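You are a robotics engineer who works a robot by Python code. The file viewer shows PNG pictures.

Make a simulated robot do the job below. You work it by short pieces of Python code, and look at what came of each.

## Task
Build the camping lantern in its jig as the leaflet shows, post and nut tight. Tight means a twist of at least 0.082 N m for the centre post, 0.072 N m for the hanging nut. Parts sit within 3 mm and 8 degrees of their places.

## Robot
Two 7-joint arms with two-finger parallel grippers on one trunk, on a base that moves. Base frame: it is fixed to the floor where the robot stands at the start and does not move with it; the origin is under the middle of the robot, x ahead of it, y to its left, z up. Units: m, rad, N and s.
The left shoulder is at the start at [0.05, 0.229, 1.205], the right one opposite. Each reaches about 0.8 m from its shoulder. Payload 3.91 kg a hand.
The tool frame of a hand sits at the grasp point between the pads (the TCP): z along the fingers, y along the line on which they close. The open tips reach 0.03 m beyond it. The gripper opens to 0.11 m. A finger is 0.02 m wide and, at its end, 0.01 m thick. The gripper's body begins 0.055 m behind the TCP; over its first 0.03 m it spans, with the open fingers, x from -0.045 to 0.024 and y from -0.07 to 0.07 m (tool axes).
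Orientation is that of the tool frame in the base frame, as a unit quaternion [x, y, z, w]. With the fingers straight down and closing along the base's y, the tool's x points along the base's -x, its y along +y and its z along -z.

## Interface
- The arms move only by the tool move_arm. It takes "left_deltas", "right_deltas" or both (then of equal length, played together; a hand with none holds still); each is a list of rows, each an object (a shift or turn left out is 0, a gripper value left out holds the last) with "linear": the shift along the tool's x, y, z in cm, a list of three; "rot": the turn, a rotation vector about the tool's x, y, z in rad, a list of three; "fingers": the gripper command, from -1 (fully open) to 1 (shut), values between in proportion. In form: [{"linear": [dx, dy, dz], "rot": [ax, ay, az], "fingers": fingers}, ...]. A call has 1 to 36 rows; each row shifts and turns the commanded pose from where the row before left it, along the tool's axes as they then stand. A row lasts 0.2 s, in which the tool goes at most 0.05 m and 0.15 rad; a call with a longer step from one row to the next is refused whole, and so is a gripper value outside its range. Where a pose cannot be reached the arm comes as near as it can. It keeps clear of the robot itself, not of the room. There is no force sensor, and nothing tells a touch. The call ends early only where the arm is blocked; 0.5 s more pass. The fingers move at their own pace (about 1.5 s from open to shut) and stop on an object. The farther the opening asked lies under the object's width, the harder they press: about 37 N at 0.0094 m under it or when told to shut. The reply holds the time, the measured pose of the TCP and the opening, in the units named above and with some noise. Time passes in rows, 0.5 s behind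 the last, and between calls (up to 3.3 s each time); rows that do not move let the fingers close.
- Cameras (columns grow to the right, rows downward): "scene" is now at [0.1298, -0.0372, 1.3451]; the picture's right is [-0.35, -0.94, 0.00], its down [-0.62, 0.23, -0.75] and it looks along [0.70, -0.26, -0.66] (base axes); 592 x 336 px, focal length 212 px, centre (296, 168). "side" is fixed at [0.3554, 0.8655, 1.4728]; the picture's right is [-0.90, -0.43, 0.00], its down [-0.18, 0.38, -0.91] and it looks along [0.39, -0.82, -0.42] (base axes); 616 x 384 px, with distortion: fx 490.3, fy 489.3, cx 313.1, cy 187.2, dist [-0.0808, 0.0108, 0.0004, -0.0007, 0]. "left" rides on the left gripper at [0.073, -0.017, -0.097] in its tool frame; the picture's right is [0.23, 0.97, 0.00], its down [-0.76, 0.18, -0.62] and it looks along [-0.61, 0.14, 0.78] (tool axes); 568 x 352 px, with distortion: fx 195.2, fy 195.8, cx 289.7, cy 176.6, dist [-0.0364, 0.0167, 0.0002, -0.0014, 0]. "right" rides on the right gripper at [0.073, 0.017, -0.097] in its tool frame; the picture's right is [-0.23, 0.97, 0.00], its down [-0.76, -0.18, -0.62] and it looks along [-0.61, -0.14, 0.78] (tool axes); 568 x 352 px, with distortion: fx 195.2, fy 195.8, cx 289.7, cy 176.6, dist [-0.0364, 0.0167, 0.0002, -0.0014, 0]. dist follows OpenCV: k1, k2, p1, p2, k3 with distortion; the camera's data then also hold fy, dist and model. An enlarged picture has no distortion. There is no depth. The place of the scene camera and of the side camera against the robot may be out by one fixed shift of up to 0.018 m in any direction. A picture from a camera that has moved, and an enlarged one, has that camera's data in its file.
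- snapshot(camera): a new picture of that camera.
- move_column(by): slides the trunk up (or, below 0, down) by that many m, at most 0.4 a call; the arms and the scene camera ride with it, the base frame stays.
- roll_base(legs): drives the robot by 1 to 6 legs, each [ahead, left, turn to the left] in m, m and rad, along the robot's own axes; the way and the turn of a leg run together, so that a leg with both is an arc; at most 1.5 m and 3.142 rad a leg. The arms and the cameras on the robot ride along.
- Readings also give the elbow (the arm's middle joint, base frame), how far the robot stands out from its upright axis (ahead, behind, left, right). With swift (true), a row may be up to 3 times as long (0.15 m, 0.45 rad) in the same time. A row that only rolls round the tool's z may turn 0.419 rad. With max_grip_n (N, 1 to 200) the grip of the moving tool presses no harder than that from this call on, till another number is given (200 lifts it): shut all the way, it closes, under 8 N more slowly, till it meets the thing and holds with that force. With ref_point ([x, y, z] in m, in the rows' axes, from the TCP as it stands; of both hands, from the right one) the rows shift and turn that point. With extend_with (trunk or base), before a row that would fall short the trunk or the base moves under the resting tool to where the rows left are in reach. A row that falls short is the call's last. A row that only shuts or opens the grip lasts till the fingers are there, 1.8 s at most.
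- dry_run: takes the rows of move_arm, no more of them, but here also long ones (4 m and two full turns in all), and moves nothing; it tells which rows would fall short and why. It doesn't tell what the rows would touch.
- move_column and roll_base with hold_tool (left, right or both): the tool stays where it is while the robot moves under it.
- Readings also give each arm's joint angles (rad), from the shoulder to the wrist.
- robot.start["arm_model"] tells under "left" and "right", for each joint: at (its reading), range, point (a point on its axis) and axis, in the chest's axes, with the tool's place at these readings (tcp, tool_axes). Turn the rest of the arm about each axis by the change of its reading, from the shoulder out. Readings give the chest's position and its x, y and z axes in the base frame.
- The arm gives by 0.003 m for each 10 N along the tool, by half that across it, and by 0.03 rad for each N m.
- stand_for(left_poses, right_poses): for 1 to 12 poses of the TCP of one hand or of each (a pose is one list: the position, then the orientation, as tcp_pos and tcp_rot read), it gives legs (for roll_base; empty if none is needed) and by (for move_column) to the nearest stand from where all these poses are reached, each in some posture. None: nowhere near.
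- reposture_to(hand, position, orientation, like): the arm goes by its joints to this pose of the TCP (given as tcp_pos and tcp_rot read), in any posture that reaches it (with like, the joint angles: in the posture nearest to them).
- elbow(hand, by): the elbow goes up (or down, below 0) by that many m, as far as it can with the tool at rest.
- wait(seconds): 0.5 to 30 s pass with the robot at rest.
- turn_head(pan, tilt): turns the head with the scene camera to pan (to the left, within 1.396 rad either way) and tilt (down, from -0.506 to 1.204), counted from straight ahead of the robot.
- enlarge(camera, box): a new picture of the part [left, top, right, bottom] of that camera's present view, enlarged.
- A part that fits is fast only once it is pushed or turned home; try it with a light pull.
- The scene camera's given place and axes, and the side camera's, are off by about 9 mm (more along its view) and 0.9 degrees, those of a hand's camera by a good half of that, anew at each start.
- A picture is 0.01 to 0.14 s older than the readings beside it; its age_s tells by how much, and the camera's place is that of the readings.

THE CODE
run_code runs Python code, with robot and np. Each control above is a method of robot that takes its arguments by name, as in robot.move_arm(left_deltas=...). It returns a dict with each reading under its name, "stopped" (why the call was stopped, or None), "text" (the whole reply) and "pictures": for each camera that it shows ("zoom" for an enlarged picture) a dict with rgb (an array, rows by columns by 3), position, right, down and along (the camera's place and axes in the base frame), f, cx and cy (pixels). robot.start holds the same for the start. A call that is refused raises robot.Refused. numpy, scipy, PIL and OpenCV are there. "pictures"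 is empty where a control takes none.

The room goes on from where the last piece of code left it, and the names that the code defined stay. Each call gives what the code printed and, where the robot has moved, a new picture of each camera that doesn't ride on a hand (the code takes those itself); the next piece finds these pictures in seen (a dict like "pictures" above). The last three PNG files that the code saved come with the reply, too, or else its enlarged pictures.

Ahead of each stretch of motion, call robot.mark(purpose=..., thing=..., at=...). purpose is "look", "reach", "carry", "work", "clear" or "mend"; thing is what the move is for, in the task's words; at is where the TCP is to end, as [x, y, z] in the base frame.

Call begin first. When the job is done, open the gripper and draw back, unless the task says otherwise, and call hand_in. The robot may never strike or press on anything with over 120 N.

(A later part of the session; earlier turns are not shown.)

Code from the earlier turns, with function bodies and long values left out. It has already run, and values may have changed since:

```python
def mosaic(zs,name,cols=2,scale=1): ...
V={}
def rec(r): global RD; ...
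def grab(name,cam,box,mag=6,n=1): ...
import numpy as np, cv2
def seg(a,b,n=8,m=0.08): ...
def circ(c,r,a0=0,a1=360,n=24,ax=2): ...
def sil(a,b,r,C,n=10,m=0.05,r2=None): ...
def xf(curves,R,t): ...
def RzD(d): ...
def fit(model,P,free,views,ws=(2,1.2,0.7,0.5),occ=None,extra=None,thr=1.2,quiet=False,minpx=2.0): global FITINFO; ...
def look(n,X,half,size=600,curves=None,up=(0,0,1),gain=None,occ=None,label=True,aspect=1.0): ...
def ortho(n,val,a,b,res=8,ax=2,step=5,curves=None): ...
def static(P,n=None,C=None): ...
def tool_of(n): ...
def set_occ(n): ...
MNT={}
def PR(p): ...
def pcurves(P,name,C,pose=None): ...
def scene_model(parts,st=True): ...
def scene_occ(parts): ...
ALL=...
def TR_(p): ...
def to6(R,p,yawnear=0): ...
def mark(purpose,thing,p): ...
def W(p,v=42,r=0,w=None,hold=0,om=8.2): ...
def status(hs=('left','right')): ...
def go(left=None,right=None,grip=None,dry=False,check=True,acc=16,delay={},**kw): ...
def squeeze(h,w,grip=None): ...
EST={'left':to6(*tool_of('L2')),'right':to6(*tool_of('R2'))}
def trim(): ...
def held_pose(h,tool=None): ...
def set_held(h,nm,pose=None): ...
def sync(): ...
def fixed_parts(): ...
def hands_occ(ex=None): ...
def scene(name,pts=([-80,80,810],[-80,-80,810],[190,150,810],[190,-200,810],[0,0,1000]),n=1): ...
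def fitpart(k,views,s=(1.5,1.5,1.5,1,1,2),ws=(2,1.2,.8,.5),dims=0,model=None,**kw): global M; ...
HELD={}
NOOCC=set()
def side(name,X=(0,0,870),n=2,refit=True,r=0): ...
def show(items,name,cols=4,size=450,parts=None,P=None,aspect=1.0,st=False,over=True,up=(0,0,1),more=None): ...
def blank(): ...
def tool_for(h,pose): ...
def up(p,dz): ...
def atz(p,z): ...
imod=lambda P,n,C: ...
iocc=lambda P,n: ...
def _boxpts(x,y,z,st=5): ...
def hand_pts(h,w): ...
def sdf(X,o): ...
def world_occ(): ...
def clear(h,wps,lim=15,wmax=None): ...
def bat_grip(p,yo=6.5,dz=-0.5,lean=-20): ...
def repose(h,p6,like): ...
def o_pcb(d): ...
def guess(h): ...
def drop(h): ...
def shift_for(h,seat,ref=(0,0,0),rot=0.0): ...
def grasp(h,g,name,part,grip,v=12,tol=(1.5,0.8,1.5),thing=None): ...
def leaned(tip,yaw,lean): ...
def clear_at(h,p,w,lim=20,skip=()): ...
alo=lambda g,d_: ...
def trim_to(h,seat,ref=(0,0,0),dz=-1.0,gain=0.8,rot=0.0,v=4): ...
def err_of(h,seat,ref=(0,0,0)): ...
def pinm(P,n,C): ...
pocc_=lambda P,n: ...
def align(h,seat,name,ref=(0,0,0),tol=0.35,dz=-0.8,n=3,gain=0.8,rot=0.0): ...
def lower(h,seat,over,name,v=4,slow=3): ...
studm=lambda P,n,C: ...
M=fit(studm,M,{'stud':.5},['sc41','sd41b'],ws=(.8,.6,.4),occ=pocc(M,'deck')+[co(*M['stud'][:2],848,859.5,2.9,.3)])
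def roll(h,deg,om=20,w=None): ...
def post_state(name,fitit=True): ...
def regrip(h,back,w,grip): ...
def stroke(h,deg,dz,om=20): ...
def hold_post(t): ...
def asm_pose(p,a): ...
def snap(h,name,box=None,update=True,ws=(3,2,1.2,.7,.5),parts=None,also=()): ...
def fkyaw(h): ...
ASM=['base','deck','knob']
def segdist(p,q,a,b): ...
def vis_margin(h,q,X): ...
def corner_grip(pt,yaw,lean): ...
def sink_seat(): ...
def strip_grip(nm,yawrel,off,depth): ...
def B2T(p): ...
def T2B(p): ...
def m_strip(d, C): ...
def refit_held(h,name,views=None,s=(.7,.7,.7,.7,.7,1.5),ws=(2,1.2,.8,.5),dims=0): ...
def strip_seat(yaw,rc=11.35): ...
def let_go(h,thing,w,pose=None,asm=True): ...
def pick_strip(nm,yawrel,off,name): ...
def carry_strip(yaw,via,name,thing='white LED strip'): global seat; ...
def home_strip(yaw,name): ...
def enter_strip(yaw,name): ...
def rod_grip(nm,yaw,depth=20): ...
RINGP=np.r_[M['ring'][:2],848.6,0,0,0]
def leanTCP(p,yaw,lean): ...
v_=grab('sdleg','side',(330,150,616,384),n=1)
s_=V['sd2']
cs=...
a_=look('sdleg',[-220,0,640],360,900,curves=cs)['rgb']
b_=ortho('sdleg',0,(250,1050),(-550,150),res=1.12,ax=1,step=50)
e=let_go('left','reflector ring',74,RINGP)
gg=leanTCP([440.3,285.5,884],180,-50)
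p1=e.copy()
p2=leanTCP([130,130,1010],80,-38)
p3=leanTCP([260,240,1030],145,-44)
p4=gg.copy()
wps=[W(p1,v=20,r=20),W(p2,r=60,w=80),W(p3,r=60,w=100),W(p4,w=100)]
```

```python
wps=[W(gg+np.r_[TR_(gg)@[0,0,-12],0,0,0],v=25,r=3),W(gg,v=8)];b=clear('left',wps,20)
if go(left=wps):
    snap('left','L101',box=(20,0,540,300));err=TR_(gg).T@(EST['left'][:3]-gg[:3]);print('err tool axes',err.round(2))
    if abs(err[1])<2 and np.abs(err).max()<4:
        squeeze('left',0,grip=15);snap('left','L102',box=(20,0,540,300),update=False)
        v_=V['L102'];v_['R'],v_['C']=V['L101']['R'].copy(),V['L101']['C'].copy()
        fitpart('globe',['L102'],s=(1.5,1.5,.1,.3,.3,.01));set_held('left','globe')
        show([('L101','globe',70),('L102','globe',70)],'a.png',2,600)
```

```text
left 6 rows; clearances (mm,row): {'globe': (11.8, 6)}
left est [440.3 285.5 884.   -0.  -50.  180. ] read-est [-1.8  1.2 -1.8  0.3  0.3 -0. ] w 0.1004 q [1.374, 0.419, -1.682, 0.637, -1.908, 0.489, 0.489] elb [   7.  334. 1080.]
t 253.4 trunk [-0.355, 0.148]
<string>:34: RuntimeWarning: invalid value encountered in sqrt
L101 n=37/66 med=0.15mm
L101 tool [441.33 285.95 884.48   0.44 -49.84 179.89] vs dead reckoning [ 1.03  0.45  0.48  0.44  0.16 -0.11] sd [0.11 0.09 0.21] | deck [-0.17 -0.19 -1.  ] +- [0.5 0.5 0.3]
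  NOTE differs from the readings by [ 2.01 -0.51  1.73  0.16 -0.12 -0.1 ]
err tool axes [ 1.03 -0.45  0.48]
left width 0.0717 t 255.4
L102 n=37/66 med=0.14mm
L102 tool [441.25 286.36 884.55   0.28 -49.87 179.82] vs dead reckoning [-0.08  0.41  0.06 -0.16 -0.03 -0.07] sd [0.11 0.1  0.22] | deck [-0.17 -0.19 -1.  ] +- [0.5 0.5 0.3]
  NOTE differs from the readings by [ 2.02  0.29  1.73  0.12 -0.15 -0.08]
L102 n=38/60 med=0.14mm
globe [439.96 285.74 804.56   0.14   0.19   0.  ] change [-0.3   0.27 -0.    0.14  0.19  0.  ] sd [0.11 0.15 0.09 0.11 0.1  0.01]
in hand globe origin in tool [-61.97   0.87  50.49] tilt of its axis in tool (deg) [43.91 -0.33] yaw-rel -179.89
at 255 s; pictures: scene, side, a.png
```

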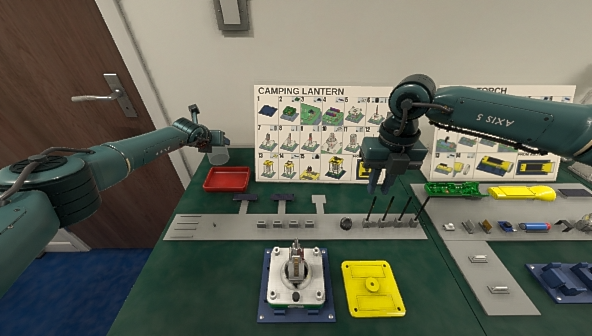

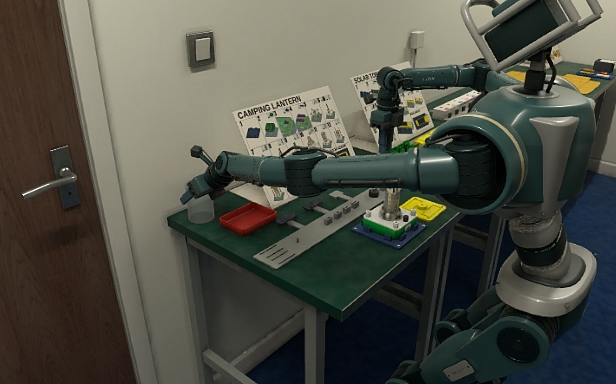

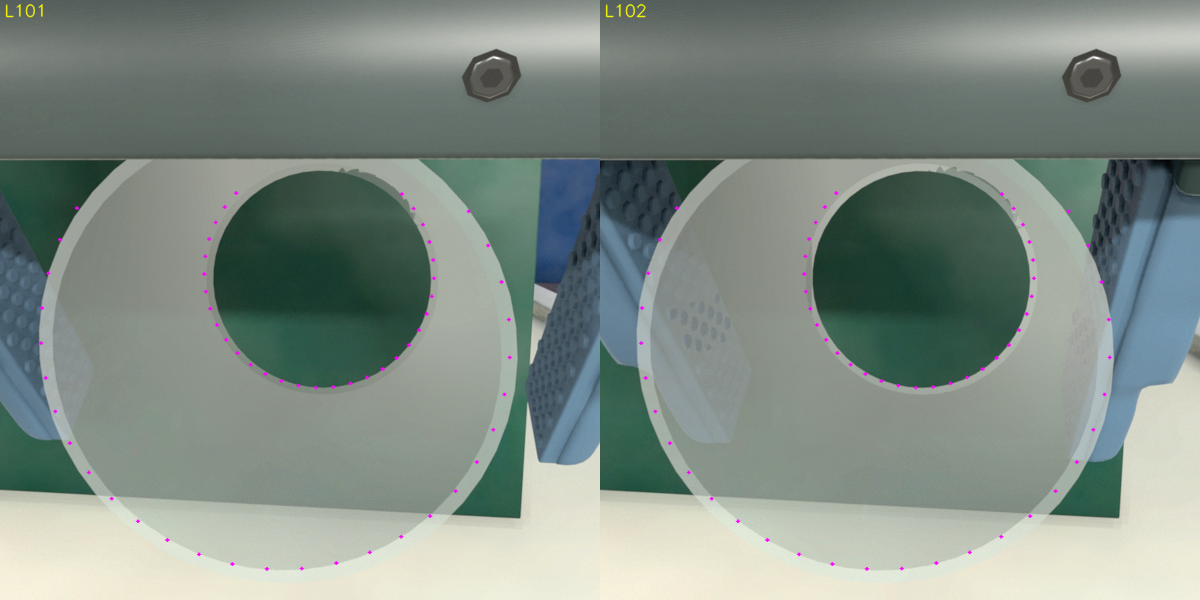

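```python
def m_globe(d,C):
    r,H,ri=d;return (sil((0,0,0),(0,0,H),r,C,24) if np.hypot(C[0],C[1])>r+5 else [])+[circ((0,0,z),q,n=40) for z in(0,H) for q in(r,ri)]
M['d_globe']=np.array([36.19,103.44,34.0]);M['globe']=np.array([440.26,285.47,804.56,0,0,0])
Q=fit(scene_model(['globe'],False),M,{'cam_L100':[3,3,3,1,1,1],'d_globe':[.1,.2,.4]},['L100','sd100'],ws=(1,.7,.5));print(Q['d_globe']);M['d_globe']=Q['d_globe']
v_=V['L101'];gq=guess('left');Rt_=TR_(gq);v_['R']=Rt_@MNT['left'][0];v_['C']=gq[:3]+Rt_@MNT['left'][1]
best=None
for d_ in([0,0,0],[1,0,0],[-1,0,0],[0,1,0],[0,-1,0],[1,1,0],[-1,-1,0],[1,-1,0],[-1,1,0]):
    v_['R']=Rt_@MNT['left'][0];v_['C']=gq[:3]+Rt_@MNT['left'][1]+d_
    fit(scene_model(['globe'],False),M,{'cam_L101':[5,5,5,1.5,1.5,1.5]},['L101'],ws=(1.2,.8,.5));print(d_,to6(*tool_of('L101'),180).round(2))
```

```text
L100 n=171/208 med=0.02mm  sd100 n=139/151 med=0.08mm
[ 36.2035 103.4253  33.9545]
L101 n=98/118 med=0.02mm
[0, 0, 0] [440.23 285.15 882.53   0.02 -49.75 179.98]
L101 n=97/118 med=0.02mm
[1, 0, 0] [440.23 285.15 882.52   0.02 -49.74 179.98]
L101 n=65/124 med=0.04mm
[-1, 0, 0] [440.15 285.2  882.57   0.18 -49.47 179.88]
L101 n=45/118 med=0.12mm
[0, 1, 0] [440.06 287.49 882.5    0.05 -49.67 179.97]
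L101 n=98/118 med=0.02mm
[0, -1, 0] [440.23 285.15 882.53   0.02 -49.75 179.98]
L101 n=47/124 med=0.12mm
[1, 1, 0] [440.9  287.39 882.55   0.08 -49.45 179.93]
L101 n=98/118 med=0.02mm
[-1, -1, 0] [440.22 285.15 882.53   0.02 -49.75 179.98]
L101 n=97/118 med=0.02mm
[1, -1, 0] [440.23 285.15 882.52   0.02 -49.74 179.98]
L101 n=36/112 med=0.19mm
[-1, 1, 0] [438.08 287.02 883.26   0.09 -49.96 179.94]
at 255 s; pictures: none, as the robot has not moved
```

```python
EST['left']=np.array([440.23,285.15,882.53,0.02,-49.75,179.98]);Rt_=TR_(EST['left'])
for n_ in('L101','L102'): V[n_]['R']=Rt_@MNT['left'][0];V[n_]['C']=EST['left'][:3]+Rt_@MNT['left'][1];set_occ(n_)
M['globe']=np.array([440.26,285.47,804.56,0,0,0]);fitpart('globe',['L102'],s=(1,1,.1,.3,.3,.01),ws=(1,.7,.5));set_held('left','globe')
e=EST['left'].copy()
def gl(x,y,z,yaw): return tool_for('left',[x,y,z,0,0,yaw-180])
seat=np.r_[M['ring'][:2],848.6,0,0,-90]
wps=[W(up(e,30)-[6,0,0,0,0,0],v=14,r=14),W(gl(300,270,915,165),r=70),W(gl(130,150,985,125),r=70),W(gl(seat[0],seat[1],1008,90),r=20),W(gl(seat[0],seat[1],876,90),v=20)]
b=clear('left',wps,20);go(left=wps,dry=True)
```

```text
L102 n=107/124 med=0.03mm
globe [440.35 285.19 804.51   0.12   0.02   0.  ] change [ 0.09 -0.28 -0.05  0.12  0.02  0.  ] sd [0.06 0.05 0.07 0.04 0.06 0.01]
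in hand globe origin in tool [-59.47   0.01  50.5 ] tilt of its axis in tool (deg) [43.74  0.09] yaw-rel -179.98
left 26 rows; clearances (mm,row): {'held-table': (9.5, 1), 'held-strip2': (19.8, 23), 'held-strip3': (19.8, 26), 'held-sink': (13.7, 24), 'held-knob': (14.3, 26), 'held-ring': (13.2, 26)}
DRY 26 rows: every row is in reach
at 255 s; pictures: scene, side
```

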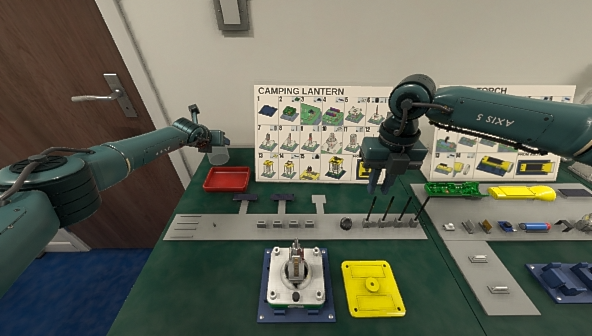

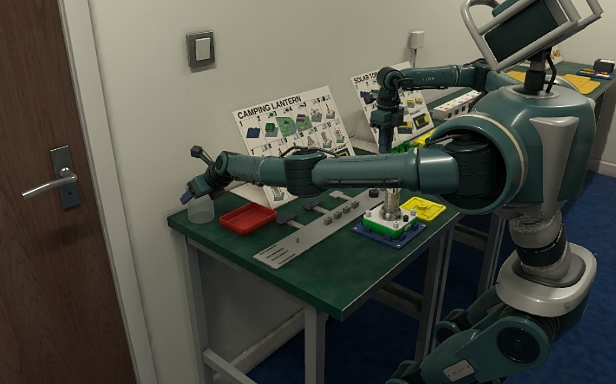

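```python
mark('carry','clear globe',tool_for('left',seat))
if go(left=wps):
    snap('left','L103',box=(20,0,540,300));side('sd103',(0,0,880))
    refit_held('left','L103',['L103','sd103'],s=(.4,.4,.4,.3,.3,.01),ws=(.9,.7,.5));fitpart('ring',['L103','sd103'],s=(.5,.5,.05,.05,.05,.01),ws=(1,.7,.5))
    seat=np.r_[M['ring'][:2],848.6,0,0,-90];err_of('left',seat)
    show([('L103',[0,0,880],55),('sd103',[0,0,900],75)],'a.png',2,760)
```

```text
left est [  0.53  -0.09 954.02 -49.77   0.07  90.03] read-est [-1.   0.2 -0.6  0.2 -0.1  0.2] w 0.0717 q [1.503, 0.817, -1.751, 2.257, -1.604, 0.567, -0.194] elb [ -52.  439. 1124.]
t 261.1 trunk [-0.355, 0.148]
L103 n=781/841 med=0.12mm
L103 tool [  0.93   0.11 953.22 -49.58   0.09  90.22] vs dead reckoning [ 0.39  0.19 -0.8   0.19  0.03  0.19] sd [0.08 0.08 0.08] | deck [-0.02 -0.18 -1.18] +- [0.08 0.08 0.06]
sd103 n=617/659 med=0.15mm
sd103 [ 0.08  0.02 -0.19  0.08  0.09  0.09]
L103 n=114/123 med=0.05mm  sd103 n=84/89 med=0.12mm
globe [  0.6    0.26 875.27   0.2    0.16 -89.89] change [ 0.01  0.03  0.07  0.   -0.   -0.  ] sd [0.06 0.07 0.07 0.06 0.05 0.01]
in hand globe origin in tool [-59.44  -0.01  50.43] tilt of its axis in tool (deg) [43.74  0.09] yaw-rel -180.11
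L103 n=71/78 med=0.23mm  sd103 n=81/85 med=0.27mm
ring [ -0.01  -0.64 848.58   0.    -0.01  -0.18] change [-0.57 -0.41 -0.02  0.   -0.01 -0.  ] sd [0.06 0.07 0.05 0.05 0.05 0.01]
part - seat [ 0.61  0.89 26.67  0.2   0.16  0.11]
at 261 s; pictures: scene, side, a.png
```

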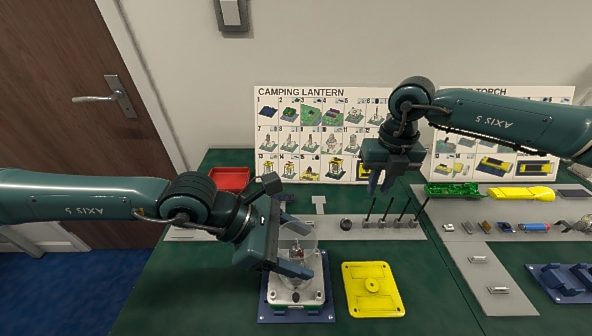

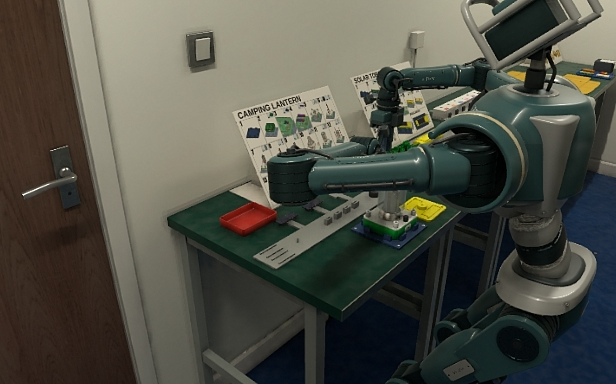

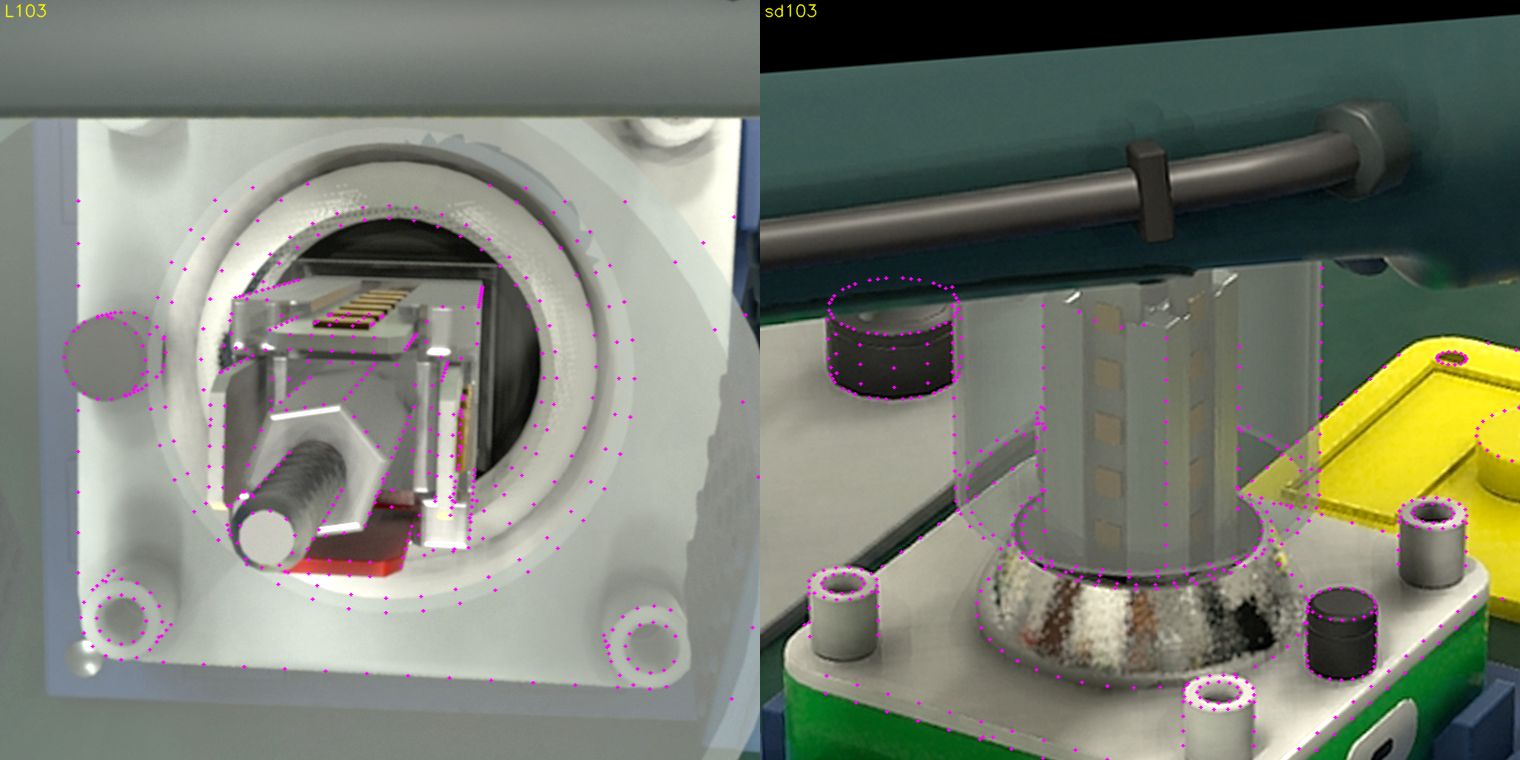

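```python
seat=np.r_[0,-0.4,848.6,0,0,-90]
t=trim_to('left',seat,(0,0,0),dz=-12,gain=0.85,rot=0.6);tz=shift_for('left',seat)[2]
go(left=[W(t,v=9,r=3),W(atz(t,tz+5),v=8,r=2),W(atz(t,tz-1.2),v=3.5)]);snap('left','L104',box=(20,0,540,300));side('sd104',(0,0,880))
refit_held('left','L104',['L104','sd104'],s=(.4,.4,.6,.3,.3,.01),ws=(.9,.7,.5));err_of('left',seat)
show([('L104',[0,0,880],55),('sd104',[0,0,880],60)],'a.png',2,760)
```

```text
left est [  0.29  -0.29 925.35 -49.69   0.08  90.11] read-est [ 0.3  0.4  0.9  0.1 -0.1 -0. ] w 0.0717 q [1.44, 0.803, -1.782, 2.232, -1.682, 0.531, -0.195] elb [ -52.  433. 1106.]
t 262.3 trunk [-0.355, 0.148]
L104 n=724/775 med=0.10mm
L104 tool [ -0.25  -1.   926.51 -49.6    0.07  90.23] vs dead reckoning [-0.54 -0.71  1.16  0.1  -0.    0.12] sd [0.08 0.07 0.08] | deck [-0.08 -0.17 -1.12] +- [0.09 0.08 0.06]
sd104 n=533/557 med=0.13mm
sd104 [ 0.13  0.03 -0.11  0.05 -0.01  0.07]
L104 n=94/104 med=0.05mm  sd104 n=64/69 med=0.13mm
globe [ -0.58  -0.9  848.52   0.17   0.16 -89.88] change [-0.01 -0.02 -0.03 -0.01  0.    0.  ] sd [0.07 0.09 0.08 0.07 0.05 0.01]
in hand globe origin in tool [-59.45   0.    50.47] tilt of its axis in tool (deg) [43.74  0.08] yaw-rel -180.11
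part - seat [-0.58 -0.5  -0.08  0.17  0.16  0.12]
at 262 s; pictures: scene, side, a.png
```

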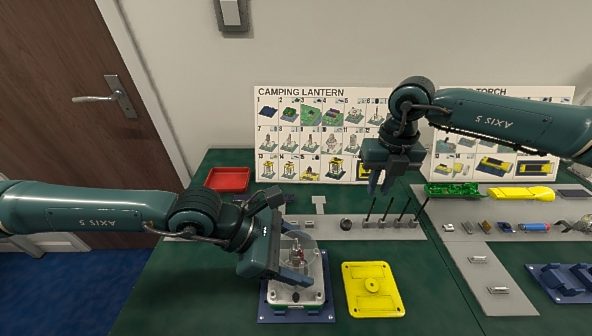

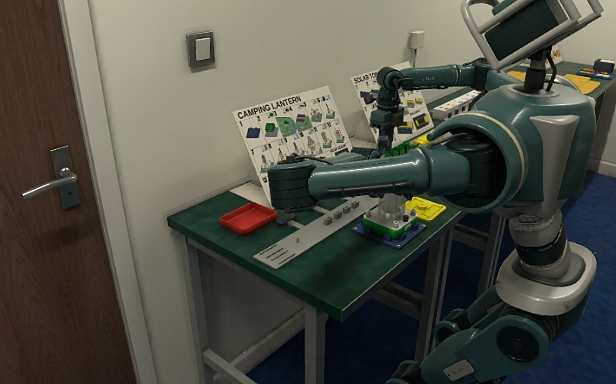

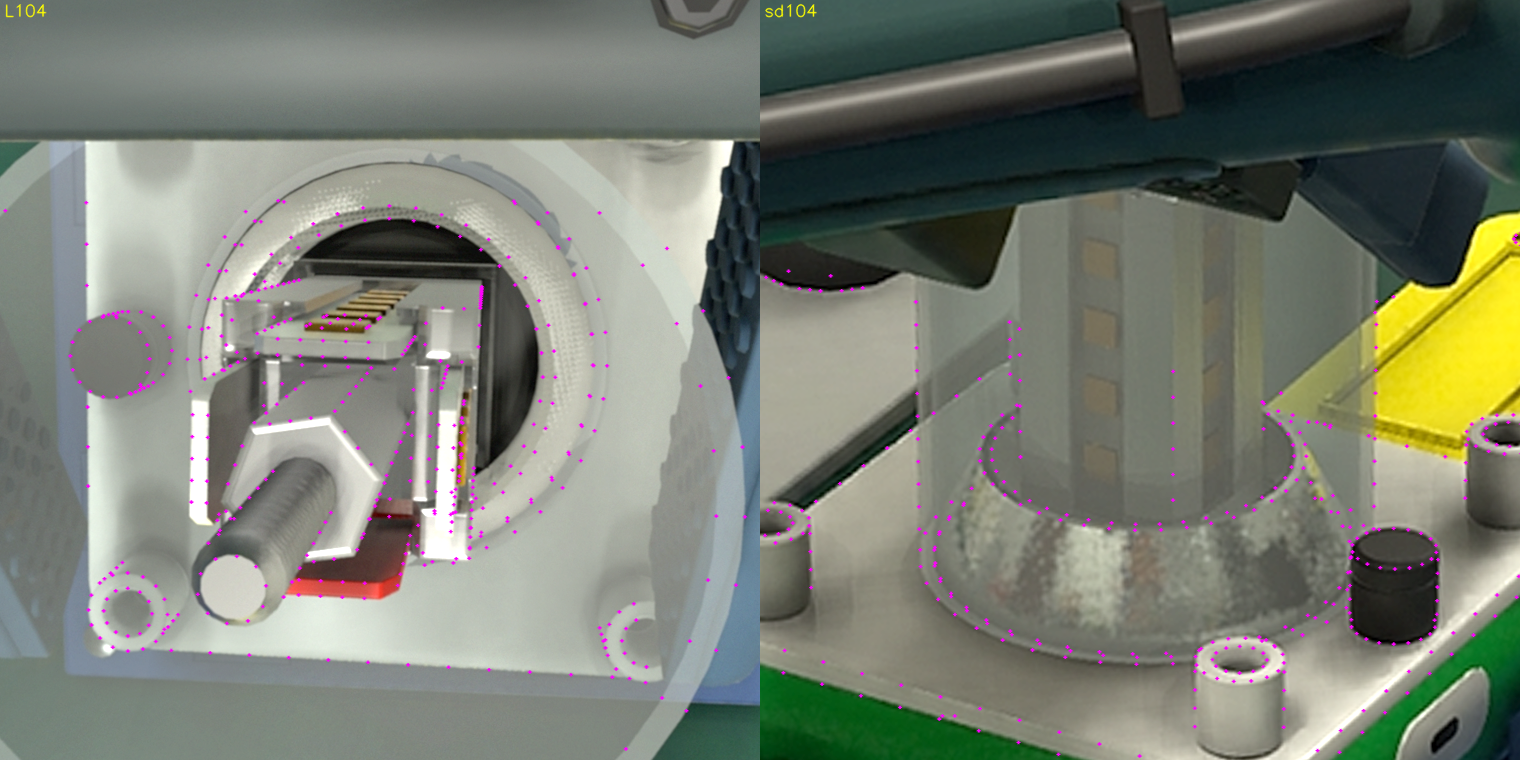

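```python
GLP=np.r_[M['globe'][:2],848.6,0,0,0]
e=let_go('left','clear globe',86,GLP)
p1=e.copy();p1[:3]+=TR_(e)@[0,0,-60]+[0,0,12]
wt_=np.array([190,265,985,0,0,0.])
wps=[W(p1,v=22,r=25),W(leanTCP([70,170,1005],58,-30),r=70),W(wt_,w=84)]
b=clear('left',wps,20)
if min([v[0] for v in b.values()]+[99])>3:
    mark('clear','clear globe',wt_);go(left=wps)
    snap('right','R105');side('sd105',(0,0,880));scene('sc105')
    fitpart('globe',['sd105','sc105'],s=(.5,.5,.1,.1,.1,.01),ws=(.9,.7,.5))
    fitpart('rod1',['R105','sc105'],s=(.3,.3,.1,.3,.3,.01),ws=(1,.7,.5))
    show([('R105','rod1',70),('sd105',[0,0,905],75),('sc105',[0,0,905],75)],'a.png',3,560)
```

```text
left est [ -0.25  -1.   926.51 -49.6    0.07  90.23] read-est [-0.1  1.2 -1.   0.  -0.1 -0.2] w 0.0856 q [1.438, 0.808, -1.784, 2.232, -1.681, 0.529, -0.202] elb [ -52.  438. 1108.]
t 263.3 trunk [-0.355, 0.148]
left 18 rows; clearances (mm,row): {'globe': (6.2, 3)}
left est [190. 265. 985.   0.   0.   0.] read-est [-0.2  0.8 -1.  -0.3 -0.2  0.1] w 0.084 q [1.716, 0.833, -1.669, 1.513, -1.473, 1.58, -2.459] elb [ -56.  442. 1169.]
t 267.4 trunk [-0.355, 0.148]
R105 n=824/881 med=0.18mm
R105 tool [ 143.17 -186.47  968.77    1.35    0.89 -181.03] vs dead reckoning [ 0.04  0.57  0.71 -0.02  0.01  0.  ] sd [0.05 0.04 0.06] | deck [-0.18 -0.19 -1.09] +- [0.07 0.09 0.08]
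sd105 n=920/1032 med=0.17mm
sd105 [ 0.28 -0.05 -0.02 -0.02 -0.15  0.06]
sc105 n=1025/1079 med=0.14mm
sc105 {'cam_sc105': array([ 0.5737,  0.4789, -0.2525,  0.304 , -0.193 , -2.273 ])}
sd105 n=141/175 med=0.13mm  sc105 n=166/194 med=0.07mm
globe [ -0.52  -0.58 848.61   0.02  -0.01   0.03] change [ 0.17  0.34  0.01  0.02 -0.01 -0.  ] sd [0.07 0.06 0.07 0.05 0.05 0.01]
R105 n=52/54 med=0.15mm
rod1 [ 140.17 -184.86  810.15    1.3     1.1     0.  ] change [ 0.05  0.12  0.    0.14 -0.04  0.  ] sd [0.27 0.15 0.1  0.1  0.15 0.01]
at 267 s; pictures: scene, side, a.png
```

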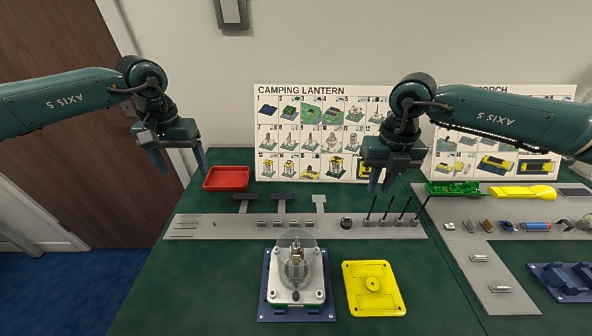

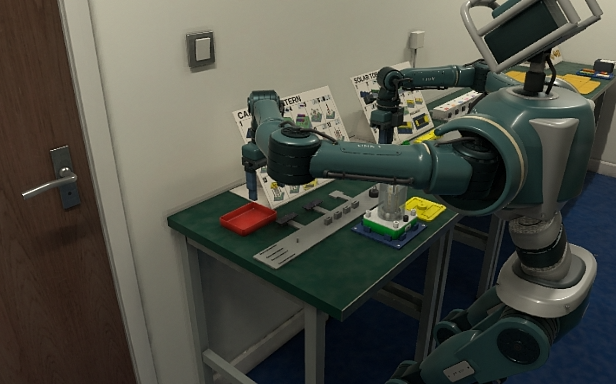

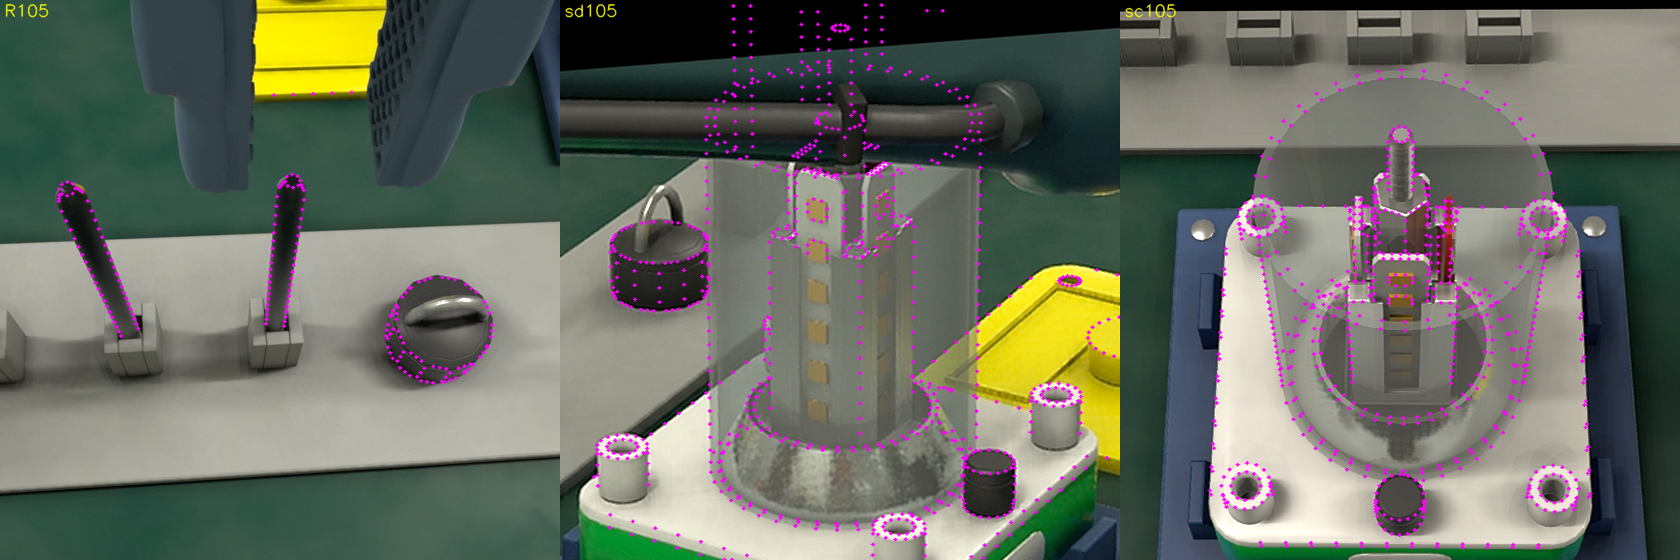

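```python
def m_rod(d,C): return sil((0,0,5),(0,0,d[1]-5),d[0],C,24,.02)+[circ((0,0,d[1]),1.4,n=8)]+sil((0,0,d[1]-4),(0,0,d[1]),d[0],C,3,.25,1.4)
def rod_seat(a,b):
    d_=M['deck'];return np.r_[d_[:2]+(RzD(d_[5])@[a*43.03,b*43.03,0])[:2],848.6,0,0,0]
def pick_rod(nm,name):
    g=rod_grip(nm,EST['right'][5]);mark('reach','rod',g)
    grasp('right',g,name,nm,30,v=12,tol=(2.5,1.2,2))
    HELD['right'][2][1]=-0.1;snap('right',name+'g');refit_held('right',name+'g',s=(.4,.7,.1,.6,.3,.01),ws=(1.5,1,.7,.5))
def carry_rod(a,b,via,name):
    global seat
    nm=HELD['right'][0];seat=rod_seat(a,b);seat[5]=held_pose('right')[5];tg=tool_for('right',seat);e=EST['right'].copy();ab=up(tg,13.9+6)
    p1=e.copy();p1[:3]+=PR(M[nm])@[0,0,32];p2=atz(p1,ab[2]+6)
    wps=[W(p1,v=18,r=8),W(p2,r=22)]+[W(np.r_[x,y,ab[2]+10,ab[3:]],r=r_) for x,y,r_ in via]+[W(ab+[0,0,7,0,0,0],r=6,v=25),W(ab,v=10)]
    b_=clear('right',wps,15);b_.pop('held-holders',0)
    if min([v[0] for v in b_.values()]+[99])<3: blank();return
    mark('carry','rod',tg)
    if not go(right=wps): return
    snap('right',name);side('s'+name,(0,0,880))
    refit_held('right',name,[name,'s'+name],s=(.6,.6,.1,.4,.4,.01),ws=(1.5,1,.7,.5));seat=rod_seat(a,b);err_of('right',seat)
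    X=up(seat,20)[:3];show([(name,X,22),('s'+name,X,22)],'a.png',2,600)
pick_rod('rod1','R106')
if 0.003<RD['right_width']<0.007: carry_rod(-1,1,[(-30,-78,30),(-72,-5,25),(-56,36,10)],'R107')
```

```text
right est [ 142.54 -187.66  933.31    1.3     1.1  -181.03] read-est [-0.2  0.1  0.6 -0.2  0.3  0.1] w 0.0199 q [1.583, 0.737, -1.632, 1.71, -1.536, 1.515, 0.984] elb [ -38. -425. 1136.]
t 268.7 trunk [-0.355, 0.148]
R106 n=707/749 med=0.14mm
R106 tool [ 142.36 -188.48  933.5     1.29    1.35 -181.03] vs dead reckoning [-0.18 -0.82  0.19 -0.01  0.25 -0.  ] sd [0.04 0.03 0.06] | deck [-0.17 -0.6  -1.02] +- [0.08 0.11 0.08]
tip error in tool axes [-0.27  0.83 -0.2 ]
right width 0.0047 t 269.6
in hand rod1 origin in tool [  0.7   -0.86 123.42] tilt of its axis in tool (deg) [-0.25  0.02] yaw-rel 181.03
R106g n=634/687 med=0.15mm
R106g tool [ 142.43 -188.02  933.65    1.36    1.37 -181.  ] vs dead reckoning [0.08 0.46 0.15 0.08 0.02 0.03] sd [0.05 0.05 0.06] | deck [-0.28 -0.47 -1.02] +- [0.08 0.12 0.08]
R106g n=28/30 med=0.15mm
rod1 [ 140.24 -185.26  810.29    1.29    1.14    0.03] change [ 0.05 -0.26  0.   -0.09  0.02  0.  ] sd [0.37 0.2  0.1  0.16 0.26 0.01]
in hand rod1 origin in tool [  0.76   0.16 123.41] tilt of its axis in tool (deg) [-0.23 -0.07] yaw-rel 181.03
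right 14 rows; clearances (mm,row): {'held-holders': (-5.9, 1), 'globe': (13.5, 14), 'held-deck': (13.3, 14)}
right est [ -42.8    43.32  991.91    0.08    0.23 -181.  ] read-est [-2.1  0.4 -2.2 -0.3 -0.   0.2] w 0.0047 q [1.735, 0.108, -1.571, 1.983, -1.407, 1.525, 1.88] elb [  26. -248. 1192.]
t 272.9 trunk [-0.355, 0.148]
R107 n=824/863 med=0.11mm
R107 tool [ -43.44   43.92  990.14   -0.18    0.17 -180.85] vs dead reckoning [-0.64  0.6  -1.77 -0.25 -0.05  0.15] sd [0.09 0.08 0.07] | deck [-0.25 -0.04 -0.98] +- [0.07 0.07 0.05]
sR107 n=861/926 med=0.16mm
sR107 [ 0.09 -0.1   0.03 -0.02 -0.06  0.01]
R107 n=36/36 med=0.15mm  sR107 n=38/38 med=0.13mm
rod1 [-43.63  43.24 866.73  -0.54  -0.12   0.19] change [-0.57 -0.12  0.   -0.28 -0.07 -0.  ] sd [0.18 0.15 0.1  0.15 0.17 0.01]
in hand rod1 origin in tool [  0.19   0.29 123.41] tilt of its axis in tool (deg) [-0.3  -0.35] yaw-rel 181.04
part - seat [-1.09 -0.48 18.13 -0.54 -0.12  0.19]
at 273 s; pictures: scene, side, a.png
```

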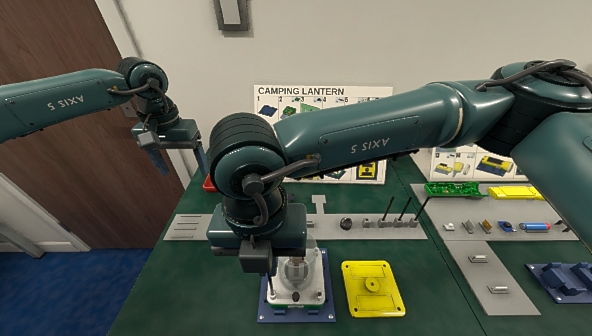

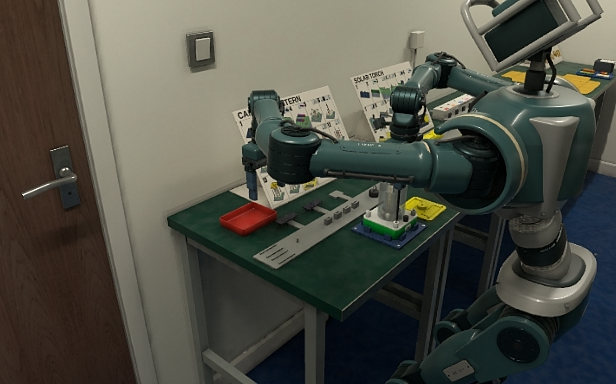

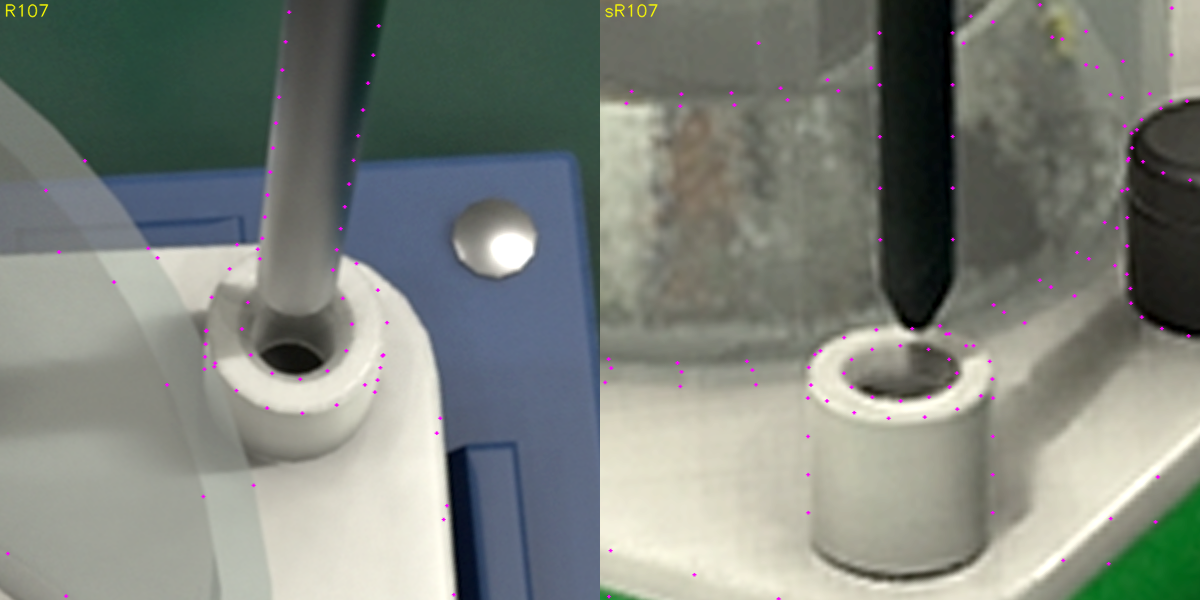

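```python
def seat_rod(name,over=3.0):
    h='right';nm=HELD[h][0];s2=seat.copy();s2[5]=held_pose(h)[5]
    t=trim_to(h,s2,(0,0,0),dz=-3,gain=0.85,rot=0.7);tz=shift_for(h,s2)[2]
    go(right=[W(t,v=4,r=1),W(atz(t,tz-over),v=5,hold=1)]);snap(h,name,update=False)
    M[nm]=held_pose(h,tool_of(name));print('rod - seat (by hand)',(M[nm]-seat).round(2)[:5])
    fitpart(nm,[name],s=(.3,.3,2,.3,.3,.01),ws=(1.5,1,.7,.5));print('rod - seat (by its tip)',(M[nm]-seat).round(2)[:5])
    show([(name,up(seat,60)[:3],45)],'a.png',1,600)
    return M[nm][2]-seat[2]
print(seat_rod('R108'))
```

```text
right est [ -42.32   43.52  969.01    0.2     0.26 -180.85] read-est [-0.1  1.1  2.4  0.  -0.   0.1] w 0.0047 q [1.703, 0.113, -1.606, 1.993, -1.454, 1.494, 1.881] elb [  25. -250. 1180.]
t 274.1 trunk [-0.355, 0.148]
Traceback (most recent call last):
  File "code148", line 10, in <module>
    print(seat_rod('R108'))
          ~~~~~~~~^^^^^^^^
  File "code148", line 5, in seat_rod
    go(right=[W(t,v=4,r=1),W(atz(t,tz-over),v=5,hold=1)]);snap(h,name,update=False)
                                                          ~~~~^^^^^^^^^^^^^^^^^^^^^
IndexError: index 2422 is out of bounds for axis 0 with size 2422
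at 274 s; pictures: scene, side, 5701_zoom.png, 5702_zoom.png, 5703_zoom.png
```

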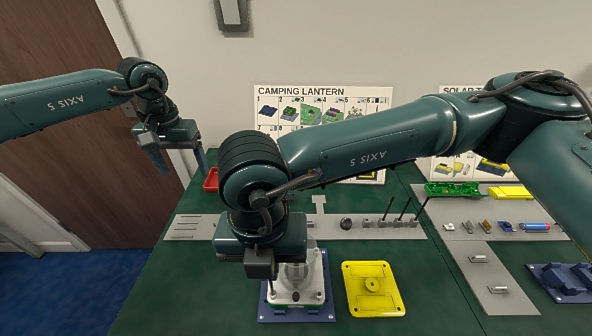

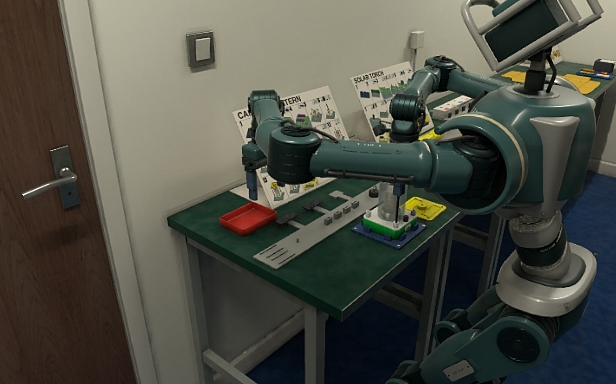

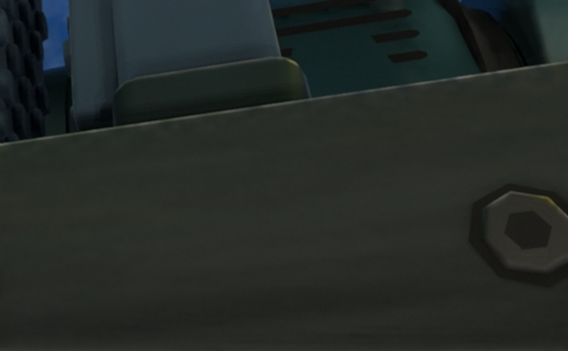

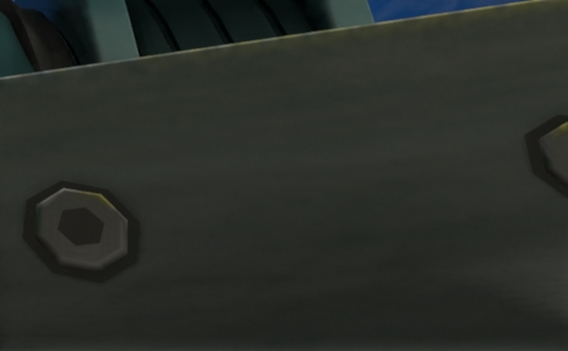

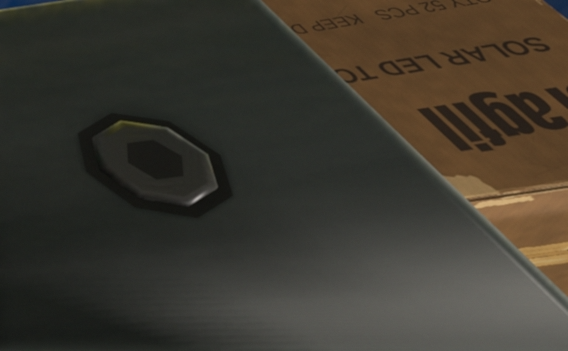

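```python
def snap(h,name,box=None,update=True,ws=(3,2,1.2,.7,.5),parts=None,also=()):
    v=grab(name,h,box or ((50,0,520,265) if h=='left' else (60,0,530,265)));Rm,tm=MNT[h];g=guess(h);Rt=TR_(g);v['R']=Rt@Rm;v['C']=g[:3]+Rt@tm;v['piv']=EST[h][:3]-[0,0,30];v['est']=EST[h].copy();set_occ(name);sync();trim()
    ps=fixed_parts() if parts is None else parts;oc=scene_occ([k for k in ALL if k not in NOOCC])(M)+hands_occ(h);cache={}
    def model(P,n,C):
        if n not in cache:
            cache[n]=(static(M)+[q for k in ps if k not in ASM for q in pcurves(M,k,C)],[q for k in ps if k in ASM for q in pcurves(M,k,C)])
        a=P['asm'];o=np.r_[M['deck'][:2],0];Q=RzD(a[2]);return cache[n][0]+xf(cache[n][1],Q,o-Q@o+[a[0],a[1],0])
    Q=fit(model,{'asm':np.zeros(3)},{'cam_'+name:[5,5,5,1.5,1.5,1.5],'asm':[.5,.5,.3]},[name]+list(also),ws=ws,occ=oc);set_occ(name);a=Q['asm']
    new={k:asm_pose(M[k],a) for k in ASM if k not in [HELD[q][0] for q in HELD]};M.update(new)
    e=to6(*tool_of(name),EST[h][5]);print(name,'tool',e.round(2),'vs dead reckoning',(e-EST[h]).round(2),'sd',FITINFO['sd']['cam_'+name][3:].round(2),'| deck',M['deck'][[0,1,5]].round(2),'+-',FITINFO['sd']['asm'].round(2));v['tool']=e
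    if np.abs((e-g)*[1,1,1,4,4,4]).max()>2: print('  NOTE differs from the readings by',(e-g).round(2))
    if update: EST[h]=e;sync()
    return e
def scene_model(parts,st=True):
    cache={}
    def model(P,n,C):
        C0=cache.setdefault(n,C.copy());return (static(P) if st else [])+[q for k in parts for q in pcurves(P,k,C0)]
    return model
h='right';nm='rod1';name='R108';snap(h,name,update=False)
M[nm]=held_pose(h,tool_of(name));print('rod - seat (by hand)',(M[nm]-seat).round(2)[:5])
fitpart(nm,[name],s=(.3,.3,2,.3,.3,.01),ws=(1.5,1,.7,.5));print('rod - seat (by its tip)',(M[nm]-seat).round(2)[:5])
show([(name,up(seat,60)[:3],45),('R107',up(seat,78)[:3],45)],'a.png',2,600)
```

```text
R108 n=796/834 med=0.11mm
R108 tool [ -42.25   43.31  972.09    0.33    0.15 -180.84] vs dead reckoning [ 0.07 -0.22  3.08  0.13 -0.11  0.01] sd [0.08 0.07 0.06] | deck [-0.18  0.02 -0.98] +- [0.07 0.07 0.05]
rod - seat (by hand) [ 0.15 -0.    0.08 -0.03 -0.15]
R108 n=33/34 med=0.09mm
rod1 [-42.3   43.78 847.81   0.09  -0.09   0.19] change [ 0.09  0.06 -0.87  0.11  0.07  0.  ] sd [0.29 0.14 0.95 0.14 0.27 0.01]
rod - seat (by its tip) [ 0.24  0.06 -0.79  0.09 -0.09]
at 274 s; pictures: a.png
```

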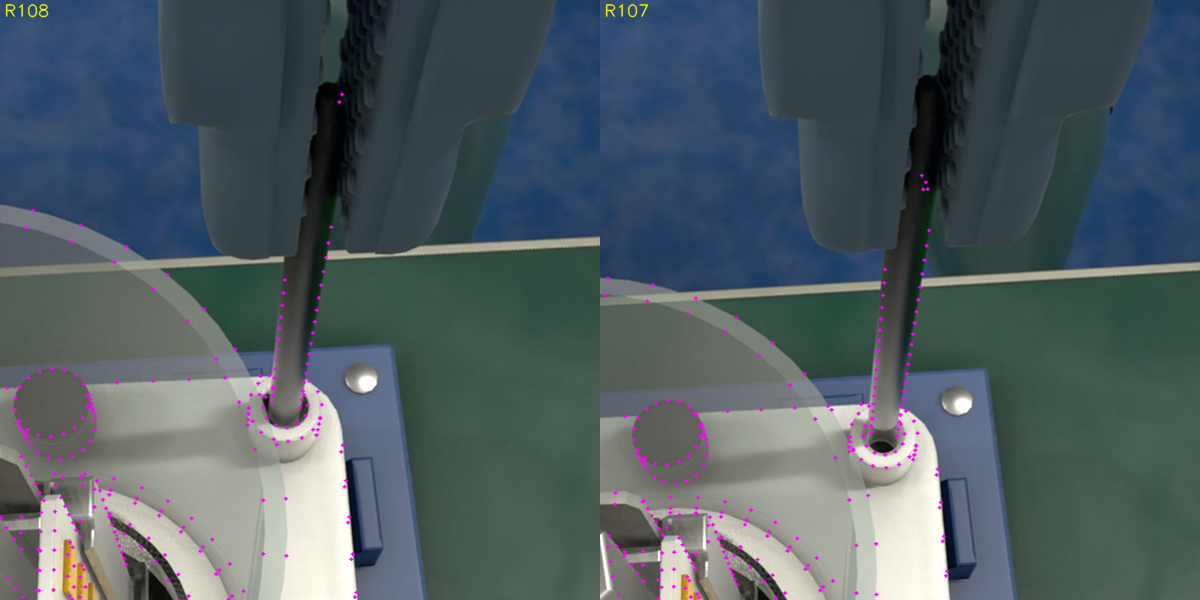

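```python
def next_rod(a,b,nm,name,zc):
    pose=rod_seat(a,b);e=let_go('right','rod',15,pose)
    g=rod_grip(nm,-181);pre=up(g,34)
    wps=[W(atz(e,zc+6),r=20,v=22),W(atz(pre*0.75+e*0.25,zc),r=50),W(up(pre,8),r=8,w=18),W(pre,v=15)]
    b_=clear('right',wps,14)
    if min([v[0] for v in b_.values()]+[99])<1.5: blank();return False
    mark('reach','rod',g);go(right=wps);snap('right',name);side('s'+name,(0,0,880));scene('c'+name)
    fitpart(nm,[name,'c'+name],s=(.3,.3,.1,.3,.3,.01),ws=(1.2,.8,.5))
    for k_ in [q for q in ASM if q.startswith('rod')]: fitpart(k_,['s'+name,'c'+name],s=(.2,.2,.3,1,1,.01),ws=(3,2,1.2,.7,.5))
    show([(name,nm,70),('s'+name,[0,0,905],80),('c'+name,[0,0,905],80)],'a.png',3,560);return True
next_rod(-1,1,'rod2','R109',1022)
```

```text
right est [ -42.32   43.52  969.01    0.2     0.26 -180.85] read-est [-0.5 -0.   0.4 -0.1  0.1  0.2] w 0.0148 q [1.7, 0.112, -1.613, 1.993, -1.461, 1.491, 1.881] elb [  25. -250. 1178.]
t 274.7 trunk [-0.355, 0.148]
right 13 rows; clearances (mm,row): {'rod1': (5.0, 2), 'globe': (5.4, 1)}
right est [ 142.55 -229.44  967.31    1.15    1.12 -181.  ] read-est [ 0.9  0.8  1.1 -0.3  0.1  0.1] w 0.0176 q [1.616, 0.836, -1.581, 1.721, -1.51, 1.59, 0.897] elb [ -60. -448. 1151.]
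t 277.8 trunk [-0.355, 0.148]
R109 n=750/803 med=0.15mm
R109 tool [ 142.78 -229.66  967.72    1.1     1.13 -181.03] vs dead reckoning [ 0.23 -0.22  0.41 -0.04  0.   -0.03] sd [0.06 0.05 0.09] | deck [-0.17 -0.55 -0.99] +- [0.07 0.09 0.08]
sR109 n=979/1062 med=0.16mm
sR109 [ 0.47 -0.01  0.11 -0.09 -0.25  0.15]
cR109 n=1138/1195 med=0.13mm
cR109 {'cam_cR109': array([ 1.67  , -0.0284,  0.7243, -0.0284, -1.1807,  4.133 ])}
R109 n=52/54 med=0.19mm
rod2 [ 140.15 -227.02  810.15    1.2     1.1     0.  ] change [ 0.03 -0.04  0.    0.05 -0.02  0.  ] sd [0.27 0.16 0.1  0.1  0.15 0.01]
sR109 n=58/58 med=0.15mm  cR109 n=58/58 med=0.27mm
rod1 [-42.5   43.21 848.46   0.16   0.12  -0.01] change [-0.05 -0.01 -0.14  0.16  0.12 -0.  ] sd [0.13 0.13 0.19 0.1  0.1  0.01]
at 278 s; pictures: scene, side, a.png
```

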